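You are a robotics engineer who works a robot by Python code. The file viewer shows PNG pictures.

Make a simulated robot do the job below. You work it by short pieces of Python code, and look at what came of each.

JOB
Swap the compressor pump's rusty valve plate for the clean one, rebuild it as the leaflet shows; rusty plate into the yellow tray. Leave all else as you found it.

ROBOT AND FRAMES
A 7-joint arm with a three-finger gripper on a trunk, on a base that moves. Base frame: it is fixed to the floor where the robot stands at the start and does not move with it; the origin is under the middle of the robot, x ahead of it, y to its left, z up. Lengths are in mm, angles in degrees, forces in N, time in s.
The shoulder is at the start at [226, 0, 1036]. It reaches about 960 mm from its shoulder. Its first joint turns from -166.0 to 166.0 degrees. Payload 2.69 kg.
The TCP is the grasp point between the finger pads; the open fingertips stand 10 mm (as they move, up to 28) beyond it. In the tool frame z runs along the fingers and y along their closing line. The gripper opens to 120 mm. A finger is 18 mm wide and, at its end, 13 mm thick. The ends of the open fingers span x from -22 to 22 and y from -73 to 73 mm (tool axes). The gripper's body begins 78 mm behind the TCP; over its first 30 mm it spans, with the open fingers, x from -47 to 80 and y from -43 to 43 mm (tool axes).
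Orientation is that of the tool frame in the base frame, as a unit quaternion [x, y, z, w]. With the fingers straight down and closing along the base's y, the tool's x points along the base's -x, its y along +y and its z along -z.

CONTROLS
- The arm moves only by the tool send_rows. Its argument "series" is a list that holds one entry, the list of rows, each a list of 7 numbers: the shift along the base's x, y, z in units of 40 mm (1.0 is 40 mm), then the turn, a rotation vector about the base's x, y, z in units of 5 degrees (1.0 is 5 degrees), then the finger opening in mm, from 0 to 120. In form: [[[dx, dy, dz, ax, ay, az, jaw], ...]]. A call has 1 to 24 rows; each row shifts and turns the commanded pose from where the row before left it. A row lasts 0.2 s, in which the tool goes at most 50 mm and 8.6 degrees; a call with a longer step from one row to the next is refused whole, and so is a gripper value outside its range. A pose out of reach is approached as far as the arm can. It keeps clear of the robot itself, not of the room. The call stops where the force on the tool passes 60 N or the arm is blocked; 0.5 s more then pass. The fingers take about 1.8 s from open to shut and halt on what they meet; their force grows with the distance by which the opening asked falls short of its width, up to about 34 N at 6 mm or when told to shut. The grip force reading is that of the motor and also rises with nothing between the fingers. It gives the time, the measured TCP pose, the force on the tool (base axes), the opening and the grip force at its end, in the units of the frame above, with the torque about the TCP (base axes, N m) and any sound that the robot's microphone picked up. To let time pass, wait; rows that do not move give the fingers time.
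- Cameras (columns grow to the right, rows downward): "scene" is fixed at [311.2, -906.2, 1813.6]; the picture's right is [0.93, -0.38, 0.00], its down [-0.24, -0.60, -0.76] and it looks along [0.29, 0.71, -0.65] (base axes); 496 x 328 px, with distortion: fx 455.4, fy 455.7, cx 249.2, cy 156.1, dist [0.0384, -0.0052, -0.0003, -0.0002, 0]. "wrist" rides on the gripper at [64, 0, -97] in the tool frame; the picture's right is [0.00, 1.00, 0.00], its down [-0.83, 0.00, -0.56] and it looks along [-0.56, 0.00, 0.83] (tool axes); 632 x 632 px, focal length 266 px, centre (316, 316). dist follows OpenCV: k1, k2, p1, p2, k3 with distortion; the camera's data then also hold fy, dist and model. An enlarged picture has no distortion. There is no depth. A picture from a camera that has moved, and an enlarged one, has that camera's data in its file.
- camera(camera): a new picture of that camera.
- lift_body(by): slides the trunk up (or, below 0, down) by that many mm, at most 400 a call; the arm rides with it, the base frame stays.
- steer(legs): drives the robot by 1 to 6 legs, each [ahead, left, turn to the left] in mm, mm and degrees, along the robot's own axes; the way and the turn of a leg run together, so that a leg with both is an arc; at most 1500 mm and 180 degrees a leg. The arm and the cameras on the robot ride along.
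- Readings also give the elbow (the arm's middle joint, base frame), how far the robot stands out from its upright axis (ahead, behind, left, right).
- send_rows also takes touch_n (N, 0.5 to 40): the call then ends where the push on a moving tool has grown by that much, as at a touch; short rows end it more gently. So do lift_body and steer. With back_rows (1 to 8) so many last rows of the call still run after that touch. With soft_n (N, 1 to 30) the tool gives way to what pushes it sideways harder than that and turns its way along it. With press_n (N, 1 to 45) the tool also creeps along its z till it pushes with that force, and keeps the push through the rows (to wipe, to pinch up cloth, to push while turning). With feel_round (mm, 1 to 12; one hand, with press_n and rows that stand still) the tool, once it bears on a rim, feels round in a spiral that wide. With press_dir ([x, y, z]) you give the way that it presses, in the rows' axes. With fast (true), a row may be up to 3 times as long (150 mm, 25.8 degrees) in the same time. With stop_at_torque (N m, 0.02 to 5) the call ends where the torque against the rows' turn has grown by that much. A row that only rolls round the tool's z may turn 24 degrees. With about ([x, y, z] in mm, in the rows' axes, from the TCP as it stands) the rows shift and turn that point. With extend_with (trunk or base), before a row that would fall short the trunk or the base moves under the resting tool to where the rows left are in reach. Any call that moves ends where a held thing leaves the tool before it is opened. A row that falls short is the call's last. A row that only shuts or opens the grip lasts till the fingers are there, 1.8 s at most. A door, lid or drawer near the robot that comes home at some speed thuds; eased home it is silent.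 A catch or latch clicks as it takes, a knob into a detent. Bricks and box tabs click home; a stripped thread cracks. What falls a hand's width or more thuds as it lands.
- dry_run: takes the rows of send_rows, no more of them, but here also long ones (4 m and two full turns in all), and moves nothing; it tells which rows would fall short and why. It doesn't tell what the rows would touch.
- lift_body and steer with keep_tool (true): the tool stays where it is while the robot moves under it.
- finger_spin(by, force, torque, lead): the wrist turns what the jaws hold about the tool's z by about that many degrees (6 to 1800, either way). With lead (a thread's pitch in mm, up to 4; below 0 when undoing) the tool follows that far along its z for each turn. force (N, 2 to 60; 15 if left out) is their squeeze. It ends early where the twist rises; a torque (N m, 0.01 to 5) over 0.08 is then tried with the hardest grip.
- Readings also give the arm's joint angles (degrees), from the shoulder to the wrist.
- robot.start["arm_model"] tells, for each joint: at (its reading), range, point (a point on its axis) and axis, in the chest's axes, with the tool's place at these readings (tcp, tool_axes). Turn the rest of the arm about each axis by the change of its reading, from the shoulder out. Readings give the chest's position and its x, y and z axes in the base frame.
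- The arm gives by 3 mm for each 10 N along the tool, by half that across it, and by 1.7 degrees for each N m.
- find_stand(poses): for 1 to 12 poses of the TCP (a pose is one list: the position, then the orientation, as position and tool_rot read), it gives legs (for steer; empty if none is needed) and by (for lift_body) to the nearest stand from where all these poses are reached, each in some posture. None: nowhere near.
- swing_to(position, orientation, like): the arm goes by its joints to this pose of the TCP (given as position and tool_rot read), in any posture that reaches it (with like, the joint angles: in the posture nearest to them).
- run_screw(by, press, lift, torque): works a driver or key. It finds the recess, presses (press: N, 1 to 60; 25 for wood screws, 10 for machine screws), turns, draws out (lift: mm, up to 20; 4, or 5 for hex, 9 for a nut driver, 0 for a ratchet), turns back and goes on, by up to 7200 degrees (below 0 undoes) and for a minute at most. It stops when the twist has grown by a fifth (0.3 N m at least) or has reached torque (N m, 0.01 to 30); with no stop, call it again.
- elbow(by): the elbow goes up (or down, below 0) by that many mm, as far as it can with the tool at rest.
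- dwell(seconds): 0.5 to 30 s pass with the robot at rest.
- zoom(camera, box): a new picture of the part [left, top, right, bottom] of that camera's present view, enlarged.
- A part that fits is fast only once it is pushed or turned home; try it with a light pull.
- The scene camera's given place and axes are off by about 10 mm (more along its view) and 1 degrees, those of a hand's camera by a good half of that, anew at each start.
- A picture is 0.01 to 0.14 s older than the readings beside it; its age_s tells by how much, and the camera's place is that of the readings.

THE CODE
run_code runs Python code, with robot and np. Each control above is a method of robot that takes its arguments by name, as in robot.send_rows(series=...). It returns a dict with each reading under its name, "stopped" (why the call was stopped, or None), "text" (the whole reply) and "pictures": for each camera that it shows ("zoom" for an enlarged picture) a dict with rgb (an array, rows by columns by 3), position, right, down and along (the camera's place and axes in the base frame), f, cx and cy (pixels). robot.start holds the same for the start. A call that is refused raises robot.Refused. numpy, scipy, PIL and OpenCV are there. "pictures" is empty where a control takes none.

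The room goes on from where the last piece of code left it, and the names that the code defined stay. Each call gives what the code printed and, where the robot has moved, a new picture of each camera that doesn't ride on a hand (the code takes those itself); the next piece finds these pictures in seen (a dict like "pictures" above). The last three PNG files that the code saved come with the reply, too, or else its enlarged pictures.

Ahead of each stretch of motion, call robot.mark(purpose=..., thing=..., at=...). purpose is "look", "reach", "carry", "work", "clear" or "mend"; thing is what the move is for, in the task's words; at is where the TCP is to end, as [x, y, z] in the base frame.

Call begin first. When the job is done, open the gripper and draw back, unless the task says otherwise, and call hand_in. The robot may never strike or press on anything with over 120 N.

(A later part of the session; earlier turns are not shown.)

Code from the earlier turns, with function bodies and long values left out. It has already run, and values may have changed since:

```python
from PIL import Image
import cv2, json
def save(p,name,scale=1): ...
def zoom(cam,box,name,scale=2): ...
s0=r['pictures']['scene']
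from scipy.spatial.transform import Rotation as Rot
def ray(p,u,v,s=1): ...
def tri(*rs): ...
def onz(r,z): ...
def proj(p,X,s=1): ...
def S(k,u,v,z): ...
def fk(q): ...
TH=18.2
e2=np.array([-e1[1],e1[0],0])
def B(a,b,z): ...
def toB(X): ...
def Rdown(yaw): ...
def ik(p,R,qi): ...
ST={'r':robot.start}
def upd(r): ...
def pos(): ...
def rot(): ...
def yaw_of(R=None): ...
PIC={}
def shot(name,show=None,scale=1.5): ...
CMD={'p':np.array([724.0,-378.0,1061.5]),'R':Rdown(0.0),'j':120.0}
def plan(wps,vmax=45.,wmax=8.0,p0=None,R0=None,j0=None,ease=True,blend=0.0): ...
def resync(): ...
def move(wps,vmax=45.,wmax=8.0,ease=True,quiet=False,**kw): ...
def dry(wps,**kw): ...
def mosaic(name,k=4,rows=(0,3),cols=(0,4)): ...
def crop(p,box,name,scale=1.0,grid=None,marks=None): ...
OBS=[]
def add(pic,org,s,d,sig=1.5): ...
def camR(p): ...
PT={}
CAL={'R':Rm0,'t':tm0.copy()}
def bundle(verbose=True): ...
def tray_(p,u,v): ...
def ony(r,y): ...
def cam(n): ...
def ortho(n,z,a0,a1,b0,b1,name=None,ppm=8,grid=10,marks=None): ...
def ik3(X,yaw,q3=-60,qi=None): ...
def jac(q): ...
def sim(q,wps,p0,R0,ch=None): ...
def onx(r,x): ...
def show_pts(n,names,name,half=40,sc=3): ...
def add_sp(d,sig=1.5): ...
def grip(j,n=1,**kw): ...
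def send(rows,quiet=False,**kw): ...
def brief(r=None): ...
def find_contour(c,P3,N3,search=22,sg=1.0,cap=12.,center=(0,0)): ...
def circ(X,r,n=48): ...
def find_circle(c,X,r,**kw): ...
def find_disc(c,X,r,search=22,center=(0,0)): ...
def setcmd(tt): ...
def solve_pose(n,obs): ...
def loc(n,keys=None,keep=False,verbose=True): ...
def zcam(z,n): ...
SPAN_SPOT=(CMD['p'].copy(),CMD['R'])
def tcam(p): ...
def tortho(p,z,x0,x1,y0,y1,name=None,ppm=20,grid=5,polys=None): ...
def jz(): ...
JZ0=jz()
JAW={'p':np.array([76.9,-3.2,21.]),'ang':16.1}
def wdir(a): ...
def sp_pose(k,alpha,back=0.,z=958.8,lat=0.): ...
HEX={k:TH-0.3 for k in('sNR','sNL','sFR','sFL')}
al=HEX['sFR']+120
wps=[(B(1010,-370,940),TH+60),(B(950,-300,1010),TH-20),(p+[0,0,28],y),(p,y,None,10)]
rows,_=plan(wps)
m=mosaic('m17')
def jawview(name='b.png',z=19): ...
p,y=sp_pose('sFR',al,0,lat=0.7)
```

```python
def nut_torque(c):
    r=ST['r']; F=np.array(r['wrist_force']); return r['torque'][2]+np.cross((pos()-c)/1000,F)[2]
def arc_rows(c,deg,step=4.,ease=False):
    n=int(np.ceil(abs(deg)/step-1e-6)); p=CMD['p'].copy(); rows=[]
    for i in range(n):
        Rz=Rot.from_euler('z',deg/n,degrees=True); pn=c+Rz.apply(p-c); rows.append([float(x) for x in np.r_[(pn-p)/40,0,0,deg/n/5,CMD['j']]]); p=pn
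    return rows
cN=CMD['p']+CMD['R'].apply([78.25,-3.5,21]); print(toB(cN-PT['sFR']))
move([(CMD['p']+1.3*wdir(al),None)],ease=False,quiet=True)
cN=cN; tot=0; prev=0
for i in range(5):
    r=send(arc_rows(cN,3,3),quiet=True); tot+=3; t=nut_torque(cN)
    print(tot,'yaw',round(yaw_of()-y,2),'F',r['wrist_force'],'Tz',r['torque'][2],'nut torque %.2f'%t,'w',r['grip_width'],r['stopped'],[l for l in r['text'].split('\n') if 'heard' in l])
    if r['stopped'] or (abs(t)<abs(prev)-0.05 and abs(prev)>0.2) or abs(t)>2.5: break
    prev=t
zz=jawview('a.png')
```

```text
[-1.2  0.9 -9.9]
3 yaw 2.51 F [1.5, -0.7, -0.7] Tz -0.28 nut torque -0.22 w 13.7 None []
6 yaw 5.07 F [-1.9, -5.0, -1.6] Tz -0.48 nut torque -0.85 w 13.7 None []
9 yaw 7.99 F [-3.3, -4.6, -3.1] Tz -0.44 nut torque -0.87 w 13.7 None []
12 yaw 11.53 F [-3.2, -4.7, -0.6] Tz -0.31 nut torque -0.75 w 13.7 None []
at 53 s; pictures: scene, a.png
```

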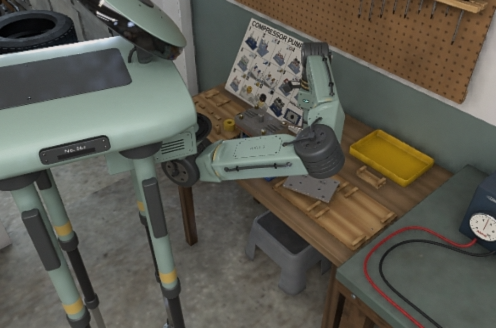

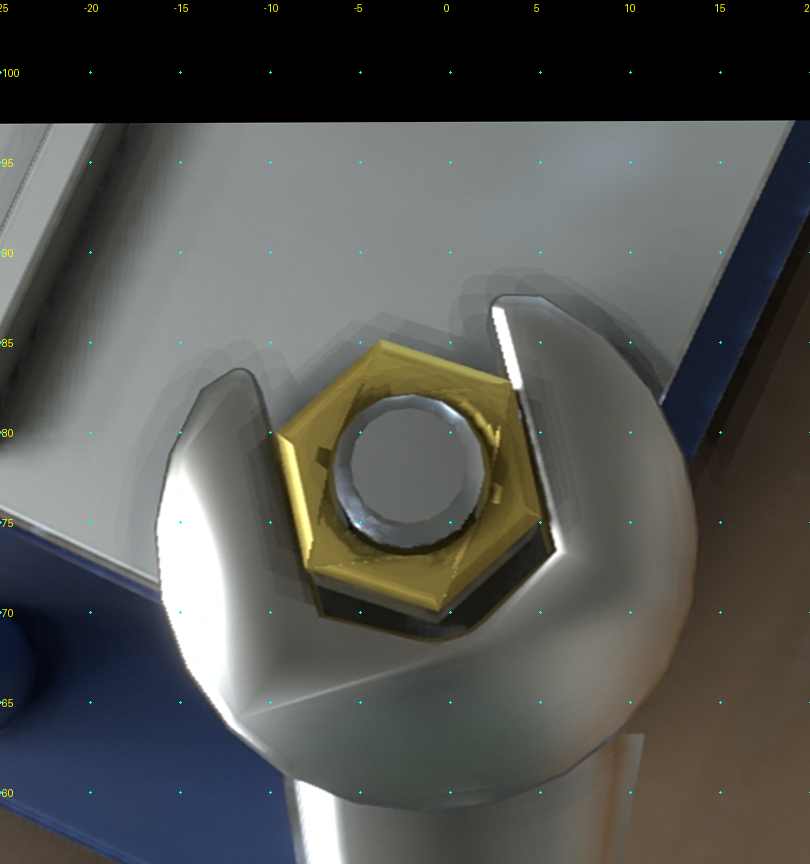

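```python
for i in range(4):
    r=send(arc_rows(cN,12,4),quiet=True); tot+=12; t=nut_torque(cN)
    print(tot,'yaw',round(yaw_of()-y,2),'F',r['wrist_force'],'Tz',r['torque'][2],'nut torque %.2f'%t,'w',r['grip_width'],r['stopped'],[l for l in r['text'].split('\n') if 'heard' in l])
    if r['stopped'] or abs(t)<0.12: break
zz=jawview('a.png'); brief()
```

```text
24 yaw 23.65 F [-0.1, -3.8, -1.3] Tz -0.14 nut torque -0.40 w 13.7 None []
36 yaw 36.3 F [2.6, -0.4, -0.3] Tz -0.04 nut torque -0.00 w 13.7 None []
t 54.5 B [ 922.5 -183.4  979.9] yaw -21.90 tilt 0.14 -0.21 F(B) [ 2.3 -1.2 -0.3] T [-0.01, 0.0, -0.04] w 13.7 gf 34.0 stop None
at 54 s; pictures: scene, a.png
```

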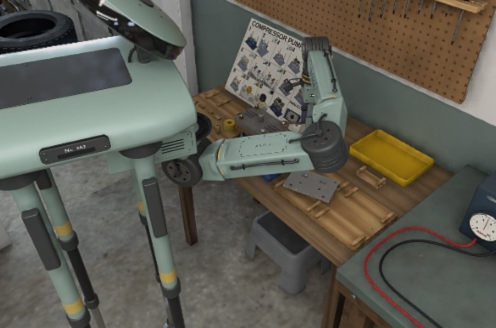

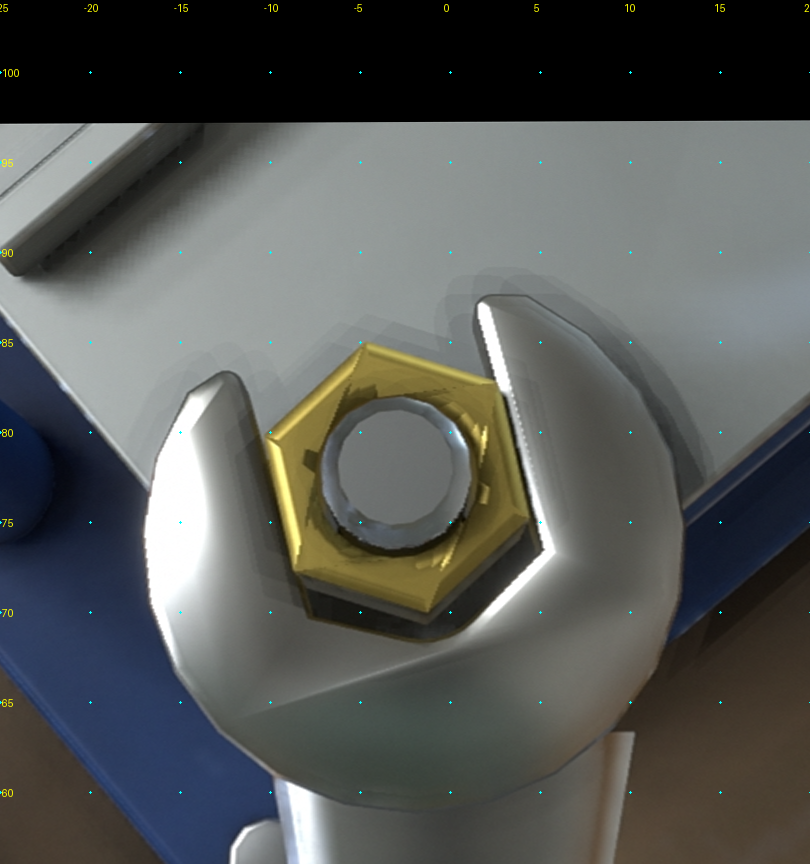

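```python
HEX['sFR']+=33.0
sc_=dict(s0); Rc,tc=CAL['cams']['s']; M=Rc.as_matrix(); sc_.update(position=tc,right=M[:,0],down=M[:,1],along=M[:,2])
bl=toB(onz(ray(sc_,562,222,2.5),799)); br=toB(onz(ray(sc_,745,335,2.5),799)); print(bl,br)
for (u,v),b in (((628,46),bl[1]),((831,140),br[1])):
    o,d=ray(sc_,u,v,2.5); t=(b-o@e2)/(d@e2); print(toB(o+t*d))
JAW['p']=np.array([76.9,-2.9,21.]); JAW['ang']=15.9
def spanner_to(k,alpha,cur_alpha,via=None,lift=1002.):
    p,y=sp_pose(k,alpha,18)
    p0=CMD['p']-17*wdir(cur_alpha); p1=p0.copy(); p1[2]=lift; p2=p.copy(); p2[2]=lift
    wps=[(p0,None,None,10),(p1,None,None,20)]+(via or [])+[(p2,y),(p,y,None,10)]
    return wps,p,y
al2=HEX['sFL']+240
wps,p,y=spanner_to('sFL',al2,al+36); print([toB(w[0]) for w in wps],y-TH); dry(wps)
```

```text
[1007.7  356.8  799. ] [1016.8  -62.8  799. ]
[1154.4  356.8 1061.9]
[1159.5  -62.8 1062.5]
[array([ 937.1, -191.6,  979.8]), array([ 937.1, -191.6, 1002. ]), array([ 925.8,   63. , 1002. ]), array([925.8,  63. , 979.8])] 43.79999999999998
17 every row is in reach
at 54 s; pictures: scene
```

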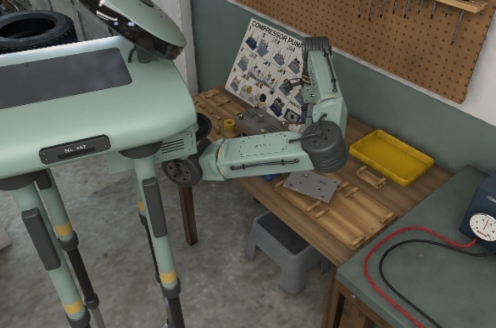

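```python
robot.mark(purpose='carry',thing='spanner',at=list(p))
move(wps)
def hexpoly(cx,cy,ang,r=7.5): return [(cx+r*np.cos(np.radians(ang+60*i)),cy+r*np.sin(np.radians(ang+60*i))) for i in range(7)]
def nutcheck(back=18,name='a.png',ztop=964.5):
    """ortho at the nut's top, with the hexagon where it should be"""
    zz=robot.zoom(camera='wrist',box=[230,0,400,170])['pictures']['zoom']
    a=np.radians(-JAW['ang']); c=JAW['p'][:2]+back*np.array([np.cos(a),np.sin(a)])
    tortho(zz,CMD['p'][2]-ztop,62,98,-22,14,name,20,polys=[hexpoly(c[0],c[1],-JAW['ang'])]); return zz
nutcheck();
```

```text
t 58.2 B [926.8  63.5 980. ] yaw 62.01 tilt 0.09 0.14 F(B) [ 0.4 -0.  -1.7] T [0.0, 0.01, -0.01] w 13.7 gf 33.7 stop None
    meas-cmd(B) [1.  0.5 0.2] cmdB [925.8  63.  979.8] q [6.0, 104.1, -75.4, 98.9, 106.4, -101.7, 34.3] elb [ 822.9 -273.  1135.7]
at 58 s; pictures: scene, a.png
```

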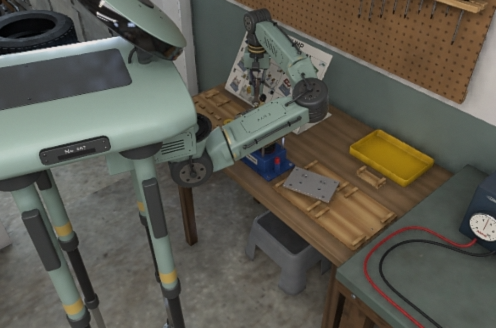

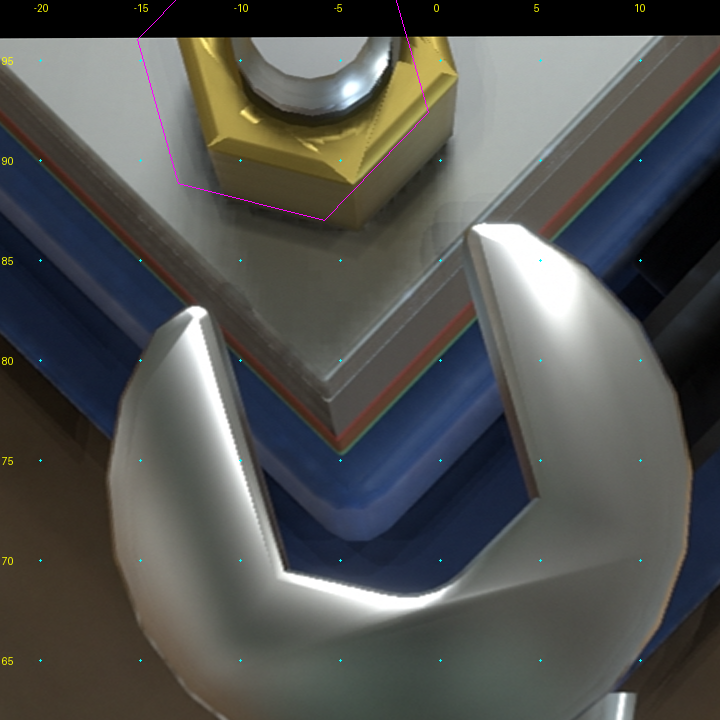

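```python
def slide_on(off,back=18):
    a=np.radians(-JAW['ang']); d=np.array([np.cos(a),np.sin(a),0]); off=np.array([off[0],off[1],0.])
    lat=off-d*(off@d)
    p1=CMD['p']+CMD['R'].apply(lat+d*4); p2=CMD['p']+CMD['R'].apply(off+d*back)
    return move([(p1,None),(p2,None)],vmax=4.8,ease=False,touch_n=8)
def loosen(k,deg=40):
    c=CMD['p']+CMD['R'].apply(JAW['p']); y0=yaw_of(CMD['R'])
    r=send(arc_rows(c,8,2.7)+arc_rows_from(c,8,deg-8,4.6))
    print('nut torque %.2f'%nut_torque(c)); HEX[k]+=deg-3
    return r
def arc_rows_from(c,d0,deg,step):
    sv=CMD['p'].copy(); CMD['p']=c+Rot.from_euler('z',d0,degrees=True).apply(sv-c); rows=arc_rows(c,deg,step); CMD['p']=sv; return rows
robot.mark(purpose='work',thing='nut far left',at=list(sp_pose('sFL',al2,0)[0]))
r=slide_on((1.7,1.3)); nutcheck(0,'a.png')
if not r['stopped']:
    loosen('sFL'); nutcheck(0,'b.png')
```

```text
t 59.7 B [917.1  45.8 979.7] yaw 61.85 tilt -0.03 0.11 F(B) [-1.   0.4 -0.7] T [-0.01, 0.01, -0.16] w 13.7 gf 34.0 stop None
    meas-cmd(B) [ 2.5 -1.5 -0.1] cmdB [914.6  47.3 979.8] q [9.1, 103.5, -74.1, 102.5, 107.0, -101.9, 35.4] elb [ 816.  -288.4 1132.3]
t 62.0 B [868.8  68.5 981.1] yaw 102.02 tilt 0.10 0.06 F(B) [-0.3 -0.1 -2.6] T [0.14, 0.06, -0.1] w 13.7 gf 33.9 stop None
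    meas-cmd(B) [ 2.4 -0.2  1.3] cmdB [866.5  68.7 979.8] q [7.3, 103.5, -72.2, 109.0, 108.8, -101.6, 3.8] elb [ 821.1 -282.3 1132.4]
nut torque -0.08
at 62 s; pictures: scene, a.png, b.png
```

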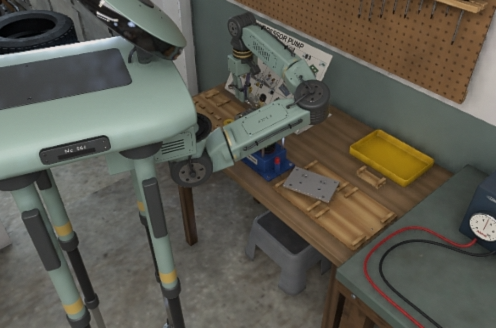

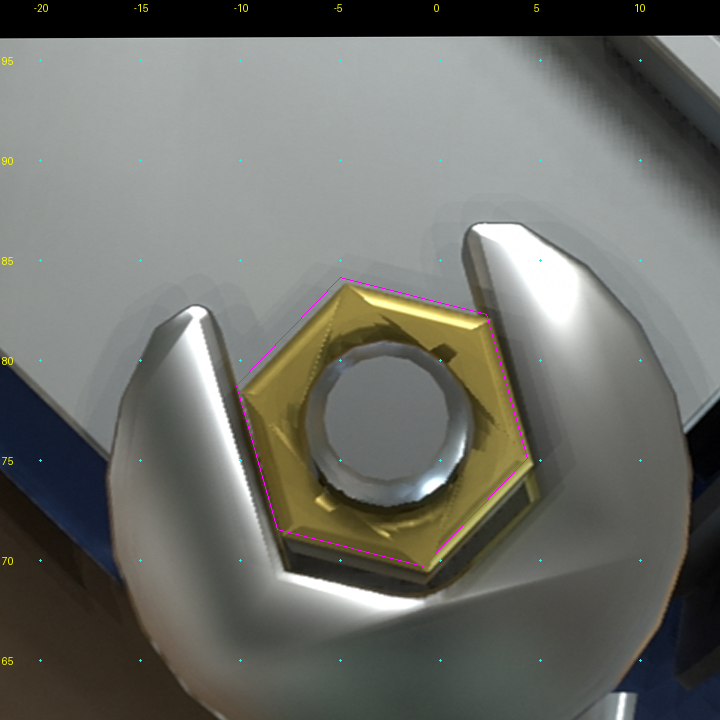

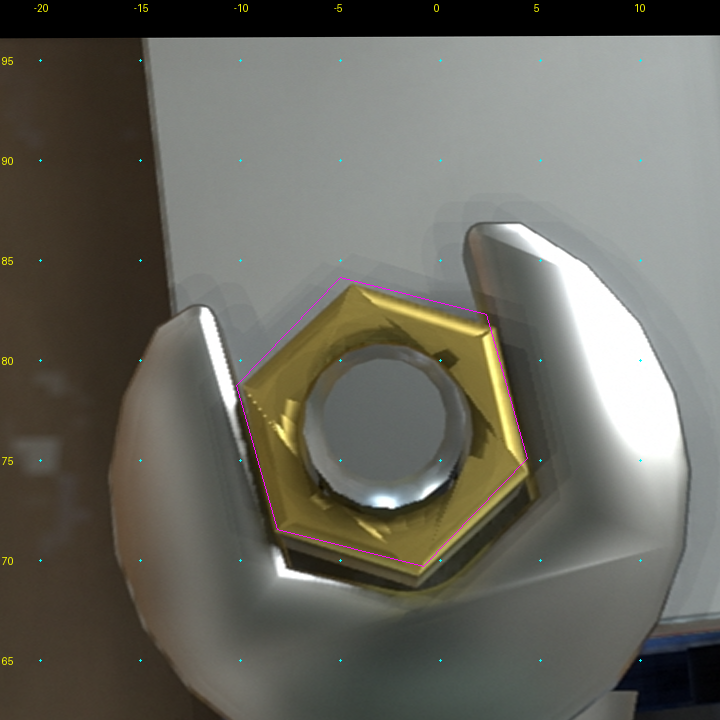

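```python
setcmd(CMD['p']+B(1.6,-0.2,0.4))
al3=HEX['sNL']+300
wps,p,y=spanner_to('sNL',al3,al2+40,lift=1000.)
robot.mark(purpose='carry',thing='spanner',at=list(p))
move(wps); nutcheck();
```

```text
t 64.2 B [756.4  71.4 980.4] yaw 121.85 tilt -0.16 0.01 F(B) [-0.  -0.1 -1.4] T [0.01, 0.0, -0.03] w 13.7 gf 33.9 stop None
    meas-cmd(B) [-0.5  0.1  0.6] cmdB [756.9  71.3 979.8] q [7.5, 106.2, -67.8, 125.0, 116.3, -97.8, 0.6] elb [ 813.9 -279.6 1148.6]
at 64 s; pictures: scene, a.png
```

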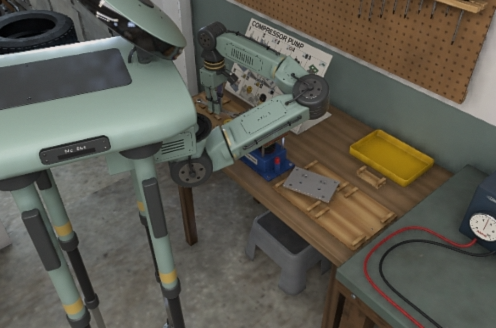

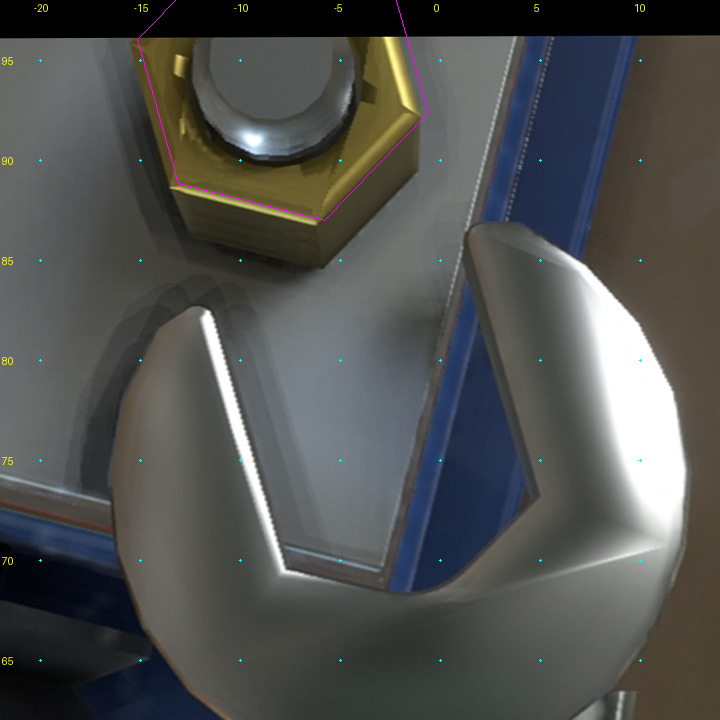

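```python
robot.mark(purpose='work',thing='nut near left',at=list(sp_pose('sNL',al3,0)[0]))
r=slide_on((-0.3,-0.4))
if not r['stopped']:
    loosen('sNL'); nutcheck(0,'a.png')
    al4=HEX['sNR']+360
    wps,p,y=spanner_to('sNR',al4,al3+40,lift=1000.); dry(wps)
    rows,_=plan(wps); 
    print([toB(w[0]) for w in wps])
```

```text
t 65.7 B [766.4  56.5 980.7] yaw 121.85 tilt -0.08 0.08 F(B) [-0.1  0.3 -0.1] T [-0.01, -0.01, -0.02] w 13.7 gf 33.6 stop None
    meas-cmd(B) [0.2 0.4 0.9] cmdB [766.2  56.  979.8] q [10.1, 105.2, -67.0, 125.3, 116.0, -99.0, -1.4] elb [ 808.1 -293.7 1143.8]
t 68.3 B [724.1  25.9 980.2] yaw 161.70 tilt 0.15 -0.21 F(B) [-0.8 -2.6 -0.4] T [-0.04, -0.05, -0.21] w 13.7 gf 33.4 stop None
    meas-cmd(B) [0.6 0.8 0.4] cmdB [723.5  25.1 979.8] q [14.4, 104.7, -62.2, 133.8, 119.9, -98.8, -36.4] elb [ 798.8 -322.3 1144.6]
nut torque -0.01
9 every row is in reach
[array([707.6,  31. , 979.8]), array([ 707.6,   31. , 1000. ]), array([ 693.6, -107.7, 1000. ]), array([ 693.6, -107.7,  979.8])]
at 68 s; pictures: scene, a.png
```

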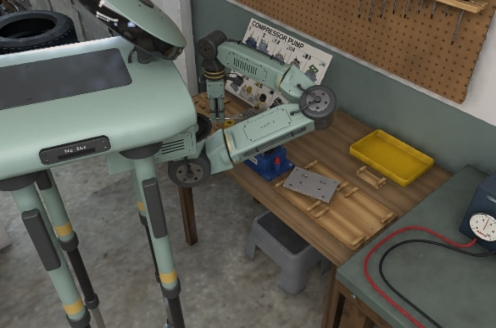

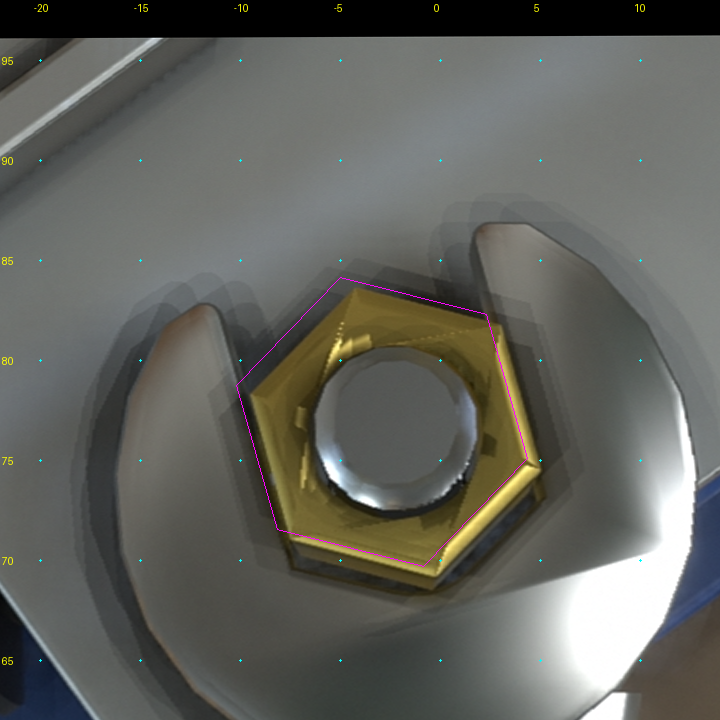

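```python
robot.mark(purpose='carry',thing='spanner',at=list(p))
move(wps); nutcheck(); shot('t','b.png',1.2);
```

```text
t 70.4 B [ 695.  -108.   980.5] yaw -178.05 tilt 0.11 -0.03 F(B) [-0.1  0.3 -0.9] T [-0.04, 0.03, 0.0] w 13.7 gf 34.1 stop None
    meas-cmd(B) [ 1.5 -0.3  0.7] cmdB [ 693.6 -107.7  979.8] q [45.7, 103.1, -51.2, 146.4, 129.7, -98.6, -73.6] elb [ 669.4 -460.2 1139. ]
at 70 s; pictures: scene, a.png, b.png
```

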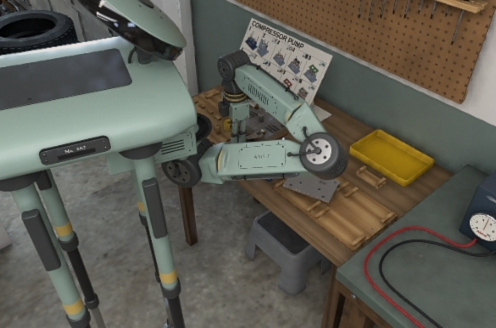

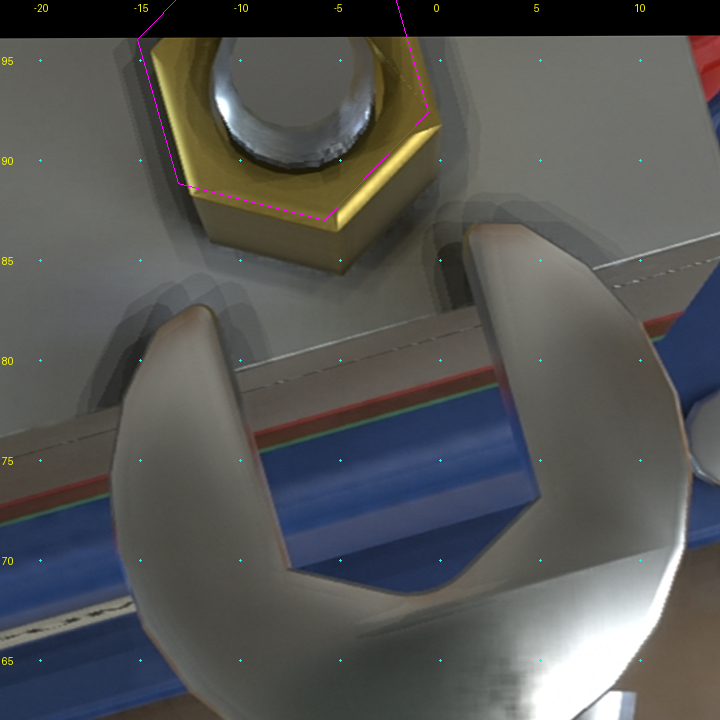

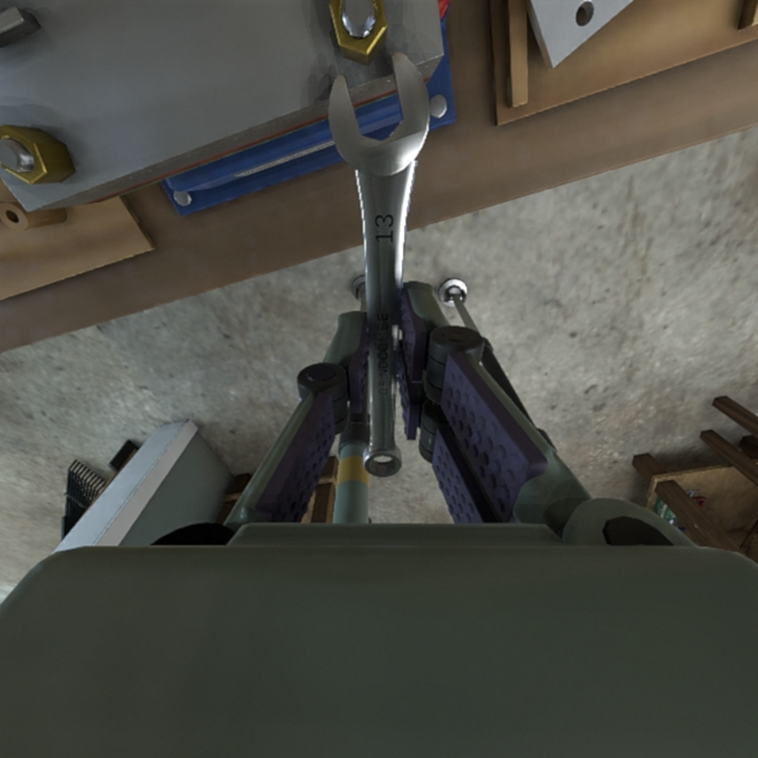

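```python
robot.mark(purpose='work',thing='nut near right',at=list(sp_pose('sNR',al4,0)[0]))
r=slide_on((-0.6,0.6))
if not r['stopped']:
    loosen('sNR'); nutcheck(0,'a.png')
print(toB(SPAN_SPOT[0]),yaw_of(SPAN_SPOT[1])-TH)
```

```text
t 71.6 B [ 711.3 -106.7  980. ] yaw -178.28 tilt 0.08 -0.14 F(B) [ 0.5 -1.5 -0.7] T [-0.02, 0.03, -0.12] w 13.7 gf 33.6 stop None
    meas-cmd(B) [0.4 1.5 0.2] cmdB [ 710.8 -108.2  979.8] q [44.9, 102.7, -53.4, 144.1, 127.5, -99.5, -75.0] elb [ 675.9 -457.2 1133.3]
t 74.2 B [ 717.8 -160.3  979. ] yaw -138.06 tilt 0.11 0.12 F(B) [ 3.7  1.2 -0.7] T [0.01, 0.01, -0.07] w 13.7 gf 33.5 stop None
    meas-cmd(B) [ 1.5  0.2 -0.8] cmdB [ 716.3 -160.5  979.8] q [58.7, 102.2, -53.1, 144.4, 127.4, -99.5, -128.9] elb [ 601.7 -492.3 1133.8]
nut torque -0.03
[1022.4 -382.   840.5] 89.6
at 74 s; pictures: scene, a.png
```

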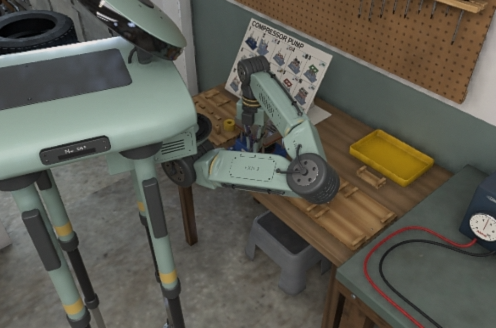

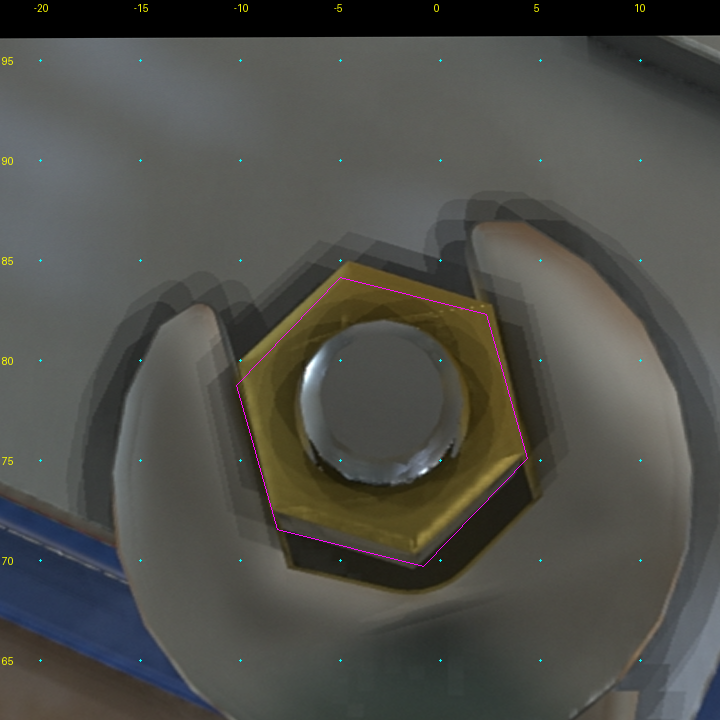

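```python
SPAN_T=(B(1022.0,-383.4,841.1),TH+88.6)
robot.mark(purpose='carry',thing='spanner',at=list(SPAN_T[0]))
p0=CMD['p']-10*wdir(al4+40)
wps=[(p0+[0,0,3],None,None,6),(p0+[0,0,30],None,None,18),(B(830,-290,1005),TH+160),(B(980,-370,940),TH+100),(SPAN_T[0]+[0,0,45],SPAN_T[1]),(SPAN_T[0]+[0,0,7],None,None,20)]
dry(wps); move(wps)
m=mosaic('m18'); tt=loc('m18',keys=['phFR','portR','portL','phNR']); crop(m,(900,0,1700,1700),'a.png',0.6,100)
```

```text
21 every row is in reach
t 78.7 B [1022.1 -382.9  847.1] yaw 106.99 tilt 0.09 0.07 F(B) [-0.1  0.   0.1] T [0.02, -0.02, 0.04] w 13.7 gf 34.2 stop None
    meas-cmd(B) [ 0.1  0.5 -1. ] cmdB [1022.  -383.4  848.1] q [47.1, 102.4, -96.9, 85.6, 102.9, -84.1, -69.9] elb [ 669.8 -464.6 1112.2]
m18 true [1021.55, -383.47, 847.17] yaw 106.95 true-cmd [-0.45, -0.07, -0.93] true-meas [-0.6 -0.6  0.1] {'phFR': [-0.4, -0.2], 'portR': [0.6, 0.2], 'portL': [-0.3, 0.1]}
at 79 s; pictures: scene, a.png
```

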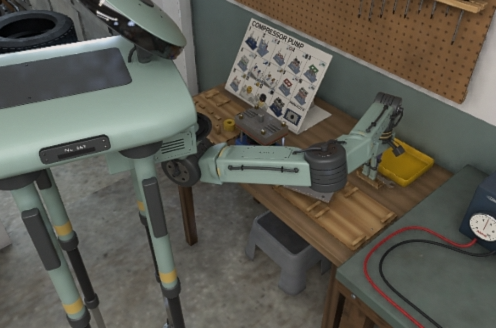

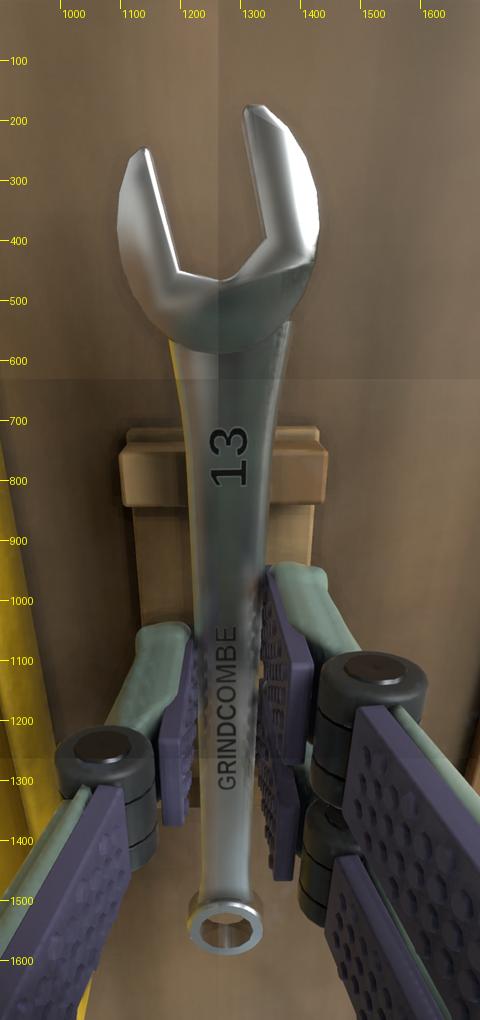

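```python
r=move([(SPAN_T[0]+[0,0,-2]+B(0.4,0,0),None)],vmax=2.2,ease=False,touch_n=2.5)
robot.mark(purpose='clear',thing='spanner',at=list(SPAN_T[0]+[0,0,50]))
grip(28,quiet=True)
m=mosaic('m19'); loc('m19',keys=['phFR','portR','portL','phNR'])
s=toB(PT['sFR']); yw=HEX['sFR']
robot.mark(purpose='reach',thing='nut far right',at=list(B(s[0],s[1],987.3)))
move([(CMD['p']+[0,0,45],None,28,22),(B(950,-280,1000),TH+55,26),(B(s[0],s[1],1020),yw,24),(B(s[0],s[1],1001),yw,24,10)])
m=mosaic('m20'); tt=loc('m20',keep=True); crop(m,(900,800,1700,1400),'a.png',1.3,100)
ortho('m19',822,995,1050,-490,-290,'b.png',6,10);
```

```text
t 80.4 B [1022.9 -383.3  841. ] yaw 106.99 tilt 0.09 0.07 F(B) [-0.8  0.9  0.4] T [-0.01, -0.03, -0.01] w 13.7 gf 33.5 stop stopped in row 5: the force on the tool changed by as much as was asked; the commanded pose now lies on the row's line, as far along as the tool got
    meas-cmd(B) [0.6 0.1 0. ] cmdB [1022.3 -383.4  841. ] q [46.9, 101.7, -97.0, 85.4, 102.3, -84.0, -69.9] elb [ 671.8 -468.  1105.5]
m19 true [1022.12, -384.26, 841.74] yaw 106.98 true-cmd [-0.2, -0.86, 0.76] true-meas [-0.1  0.4  0.4] {'phFR': [-0.4, -0.3], 'portR': [0.1, 0.4], 'portL': [0.2, -0.1]}
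t 85.0 B [ 862.8 -138.4 1003.6] yaw 51.08 tilt 0.13 -0.10 F(B) [0.2 0.5 0.3] T [0.01, -0.01, 0.02] w 25.1 gf 0.1 stop None
    meas-cmd(B) [ 0.7 -0.4  2.6] cmdB [ 862.2 -138.  1001. ] q [44.7, 111.8, -69.0, 120.1, 119.3, -95.9, 30.0] elb [ 671.1 -438.1 1184.1]
m20 true [861.38, -137.65, 1002.29] yaw 51.05 true-cmd [-0.8, 0.33, 1.29] true-meas [-1.5  0.8 -1.3] {'sNL': [-0.1, -1.0], 'sNR': [-0.7, 1.9], 'sFR': [-0.0, -0.9], 'sFL': [1.2, 0.6], 'phNL': [0.1, -0.5], 'phFL': [0.3, 0.2], 'phFR': [-0.4, -0.2], 'portL': [0.4, 0.1], 'portR': [0.1, -0.2]}
at 85 s; pictures: scene, a.png, b.png
```

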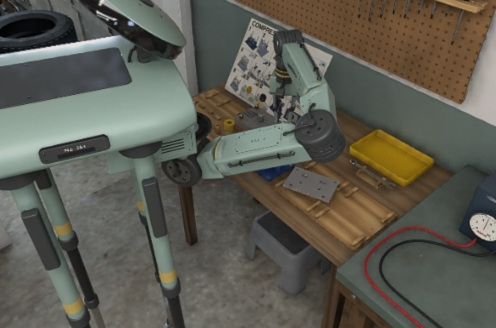

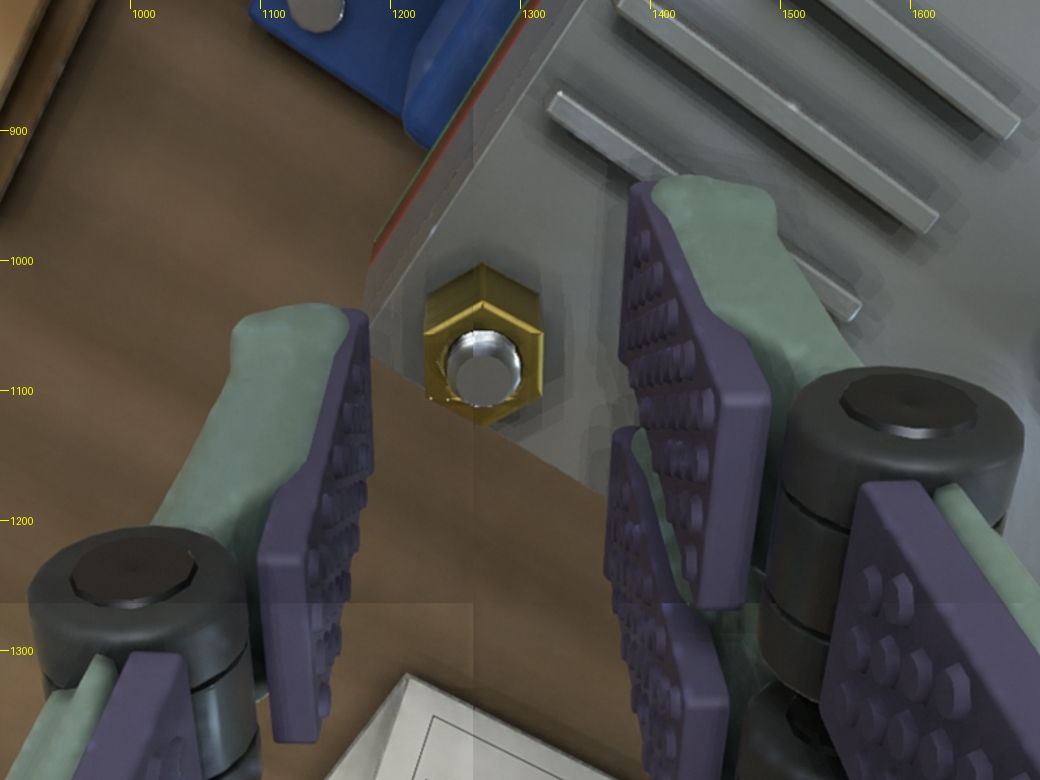

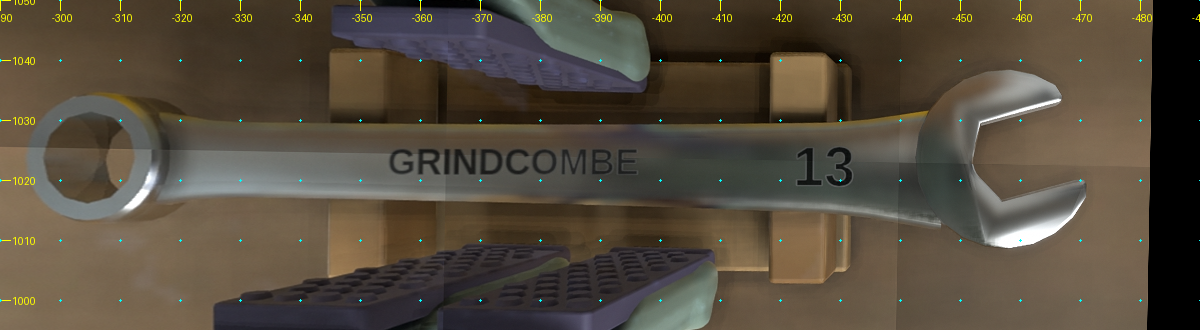

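```python
setcmd(CMD['p']+0.7*(tt-CMD['p']))
move([(B(s[0],s[1],987.3),yw,21)],vmax=7,ease=False)
m=mosaic('m21'); tt=loc('m21',keep=True)
robot.mark(purpose='work',thing='nut far right',at=list(B(s[0],s[1],989)))
r=upd(robot.finger_spin(by=-360,lead=-1.25,force=20)); print(r['text']); brief()
m=mosaic('m22'); tt=loc('m22'); crop(m,(1100,950,1450,1300),'a.png',2.5,50); crop(PIC['m21'],(1100,950,1450,1300),'b.png',2.5,50)
```

```text
t 85.8 B [ 862.  -137.9  987.8] yaw 51.08 tilt 0.11 0.01 F(B) [ 0.8 -0.1  5.1] T [-0.03, 0.1, -0.01] w 21.4 gf 0.1 stop None
    meas-cmd(B) [-0.1  0.   0.5] cmdB [ 862.2 -138.   987.3] q [44.7, 110.7, -70.4, 121.2, 117.9, -94.9, 30.4] elb [ 669.2 -439.7 1178.6]
m21 true [861.93, -138.1, 989.14] yaw 51.03 true-cmd [-0.25, -0.12, 1.84] true-meas [-0.1 -0.2  1.3] {'sNL': [0.6, -0.3], 'sNR': [-0.4, 3.8], 'sFR': [-0.3, -0.4], 'phNL': [-0.0, -0.6], 'phFL': [0.4, 0.3], 'phFR': [-0.2, 0.1], 'portL': [0.5, 0.3], 'portR': [-0.3, -0.3]}
time_s: 106.5
position: [865.7, 136.8, 994.6]
tool_rot: [-0.508, 0.862, -0.003, 0.0]
wrist_force: [-1.0, -0.1, 0.8]
mean force: [-0.01, -0.17, -0.02]
torque: [-0.01, -0.01, -0.01]
grip_width: 0.2
grip_force: 27.7
joint angles: [44.8, 111.4, -70.2, 120.2, 118.2, -95.4, 19.4]
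elbow: [776.5, -209.4, 1181.6]
trunk travel left (down, up): [-616.0, -3.0]
robot x, y, heading: [293.1, -0.9, 0.3]
stands out: [624.0, 306.0, 306.0, 306.0]
chest position: [417.6, -0.4, 1038.2]
chest axes: [[1.0, 0.0, 0.0], [0.0, 1.0, 0.0], [0.0, 0.0, 1.0]]
fingers rolled: -190.0
strokes: 2
stopped: the grip shut on nothing
t 106.5 B [ 865.1 -140.4  994.6] yaw 61.02 tilt 0.07 -0.34 F(B) [-1.   0.2  0.8] T [-0.01, -0.01, -0.01] w 0.2 gf 27.7 stop the grip shut on nothing
    ['mean force: [-0.01, -0.17, -0.02]', 'fingers rolled: -190.0', 'strokes: 2', 'stopped: the grip shut on nothing']
m22 true [865.69, -141.33, 994.62] yaw 61.06 true-cmd [3.51, -3.35, 7.32] true-meas [ 0.6 -0.9  0. ] {'sNL': [0.3, 0.3], 'sNR': [-0.5, -0.3], 'phNL': [-0.2, -0.2], 'phFL': [0.0, 0.2], 'phFR': [-0.2, -0.1], 'portL': [0.3, 0.3]}
at 107 s; pictures: scene, a.png, b.png
```

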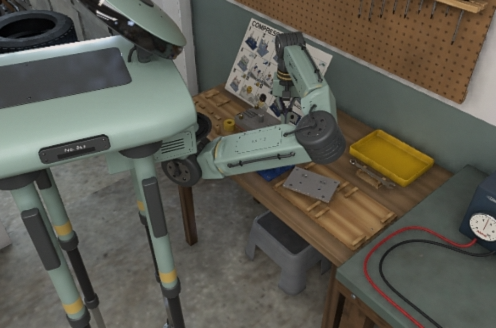

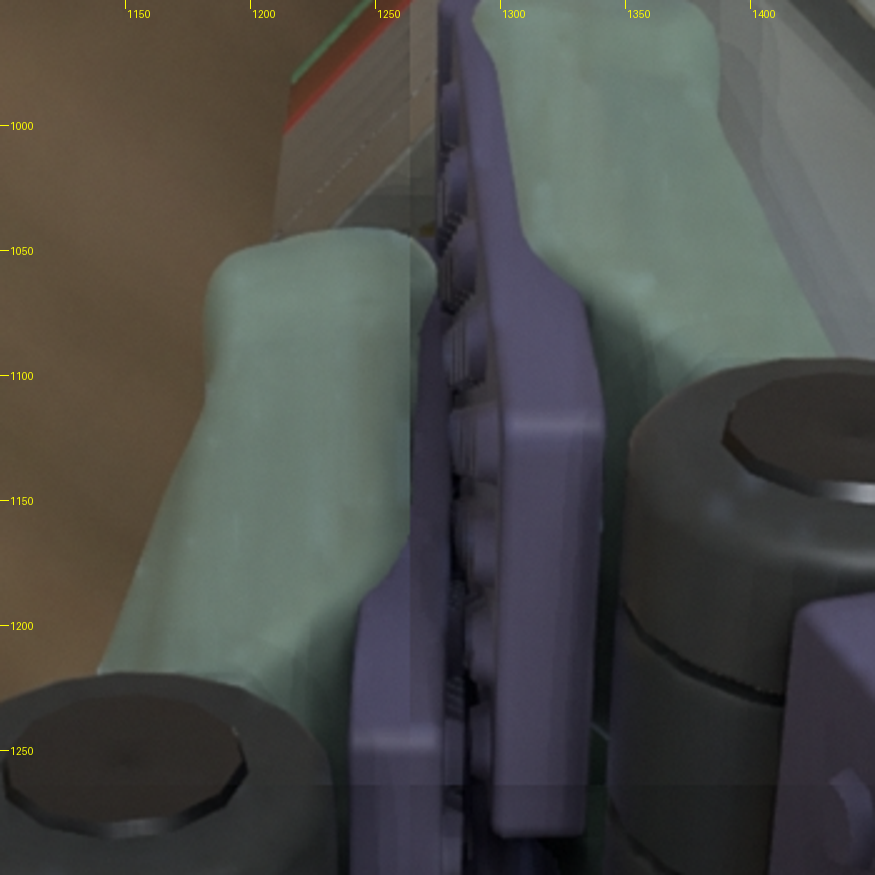

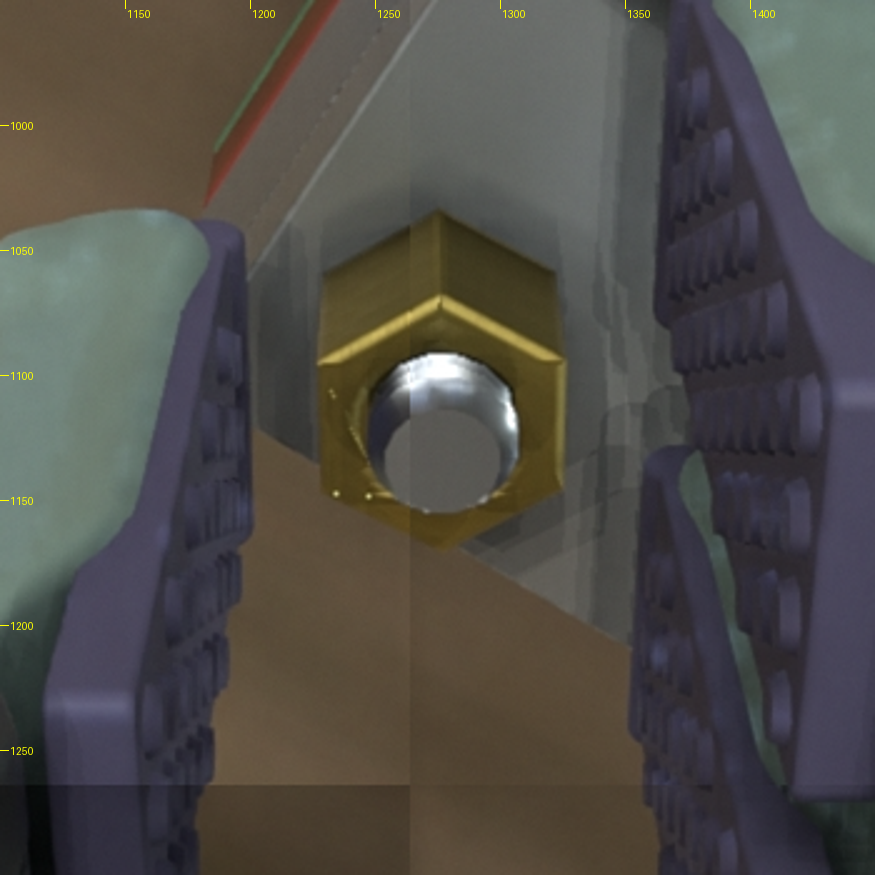

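```python
setcmd(0.5*(tt+pos())); CMD['R']=Rdown(yaw_of()); CMD['j']=0.
robot.mark(purpose='mend',thing='nut far right',at=list(B(s[0],s[1],998)))
c=toB(CMD['p'])
move([(B(c[0],c[1],998),None,10),(B(s[0],s[1],998),TH+20,24)],vmax=10,ease=False)
m=mosaic('m23'); tt=loc('m23',keep=True); crop(m,(900,800,1700,1400),'a.png',1.3,100)
def zc(n,X,half=14):
    c=cam(n); u,v=proj(c,X)/4; d=np.linalg.norm(X-c['position']); h=max(half*266/d,10)
    z=robot.zoom(camera='wrist',box=[int(u-h),int(v-h),int(u-h)+int(2*h),int(v-h)+int(2*h)])['pictures']['zoom']; return zcam(z,n)
c=zc('m23',PT['sFR']-[0,0,7],13); Image.fromarray(c['rgb']).save('b.png')
```

```text
t 108.4 B [ 864.5 -138.8  995.9] yaw 38.28 tilt 0.01 -0.34 F(B) [ 1.1  1.3 -0.2] T [-0.01, -0.01, 0.0] w 24.3 gf 0.1 stop None
    meas-cmd(B) [ 2.3 -0.8 -2.1] cmdB [ 862.2 -138.   998. ] q [44.2, 110.6, -69.5, 120.4, 118.0, -96.3, 43.1] elb [ 673.6 -439.7 1177.6]
m23 true [863.34, -139.15, 995.41] yaw 38.35 true-cmd [1.15, -1.18, -2.59] true-meas [-1.2 -0.4 -0.5] {'sNR': [-1.5, -0.5], 'sFR': [0.8, 0.6], 'sFL': [-0.0, -0.0], 'phNL': [0.2, -0.1], 'phNR': [-1.0, -0.5], 'phFL': [0.6, 0.3], 'phFR': [0.1, 0.2], 'portL': [0.7, 0.2], 'portR': [0.4, 0.1]}
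at 108 s; pictures: scene, a.png, b.png
```

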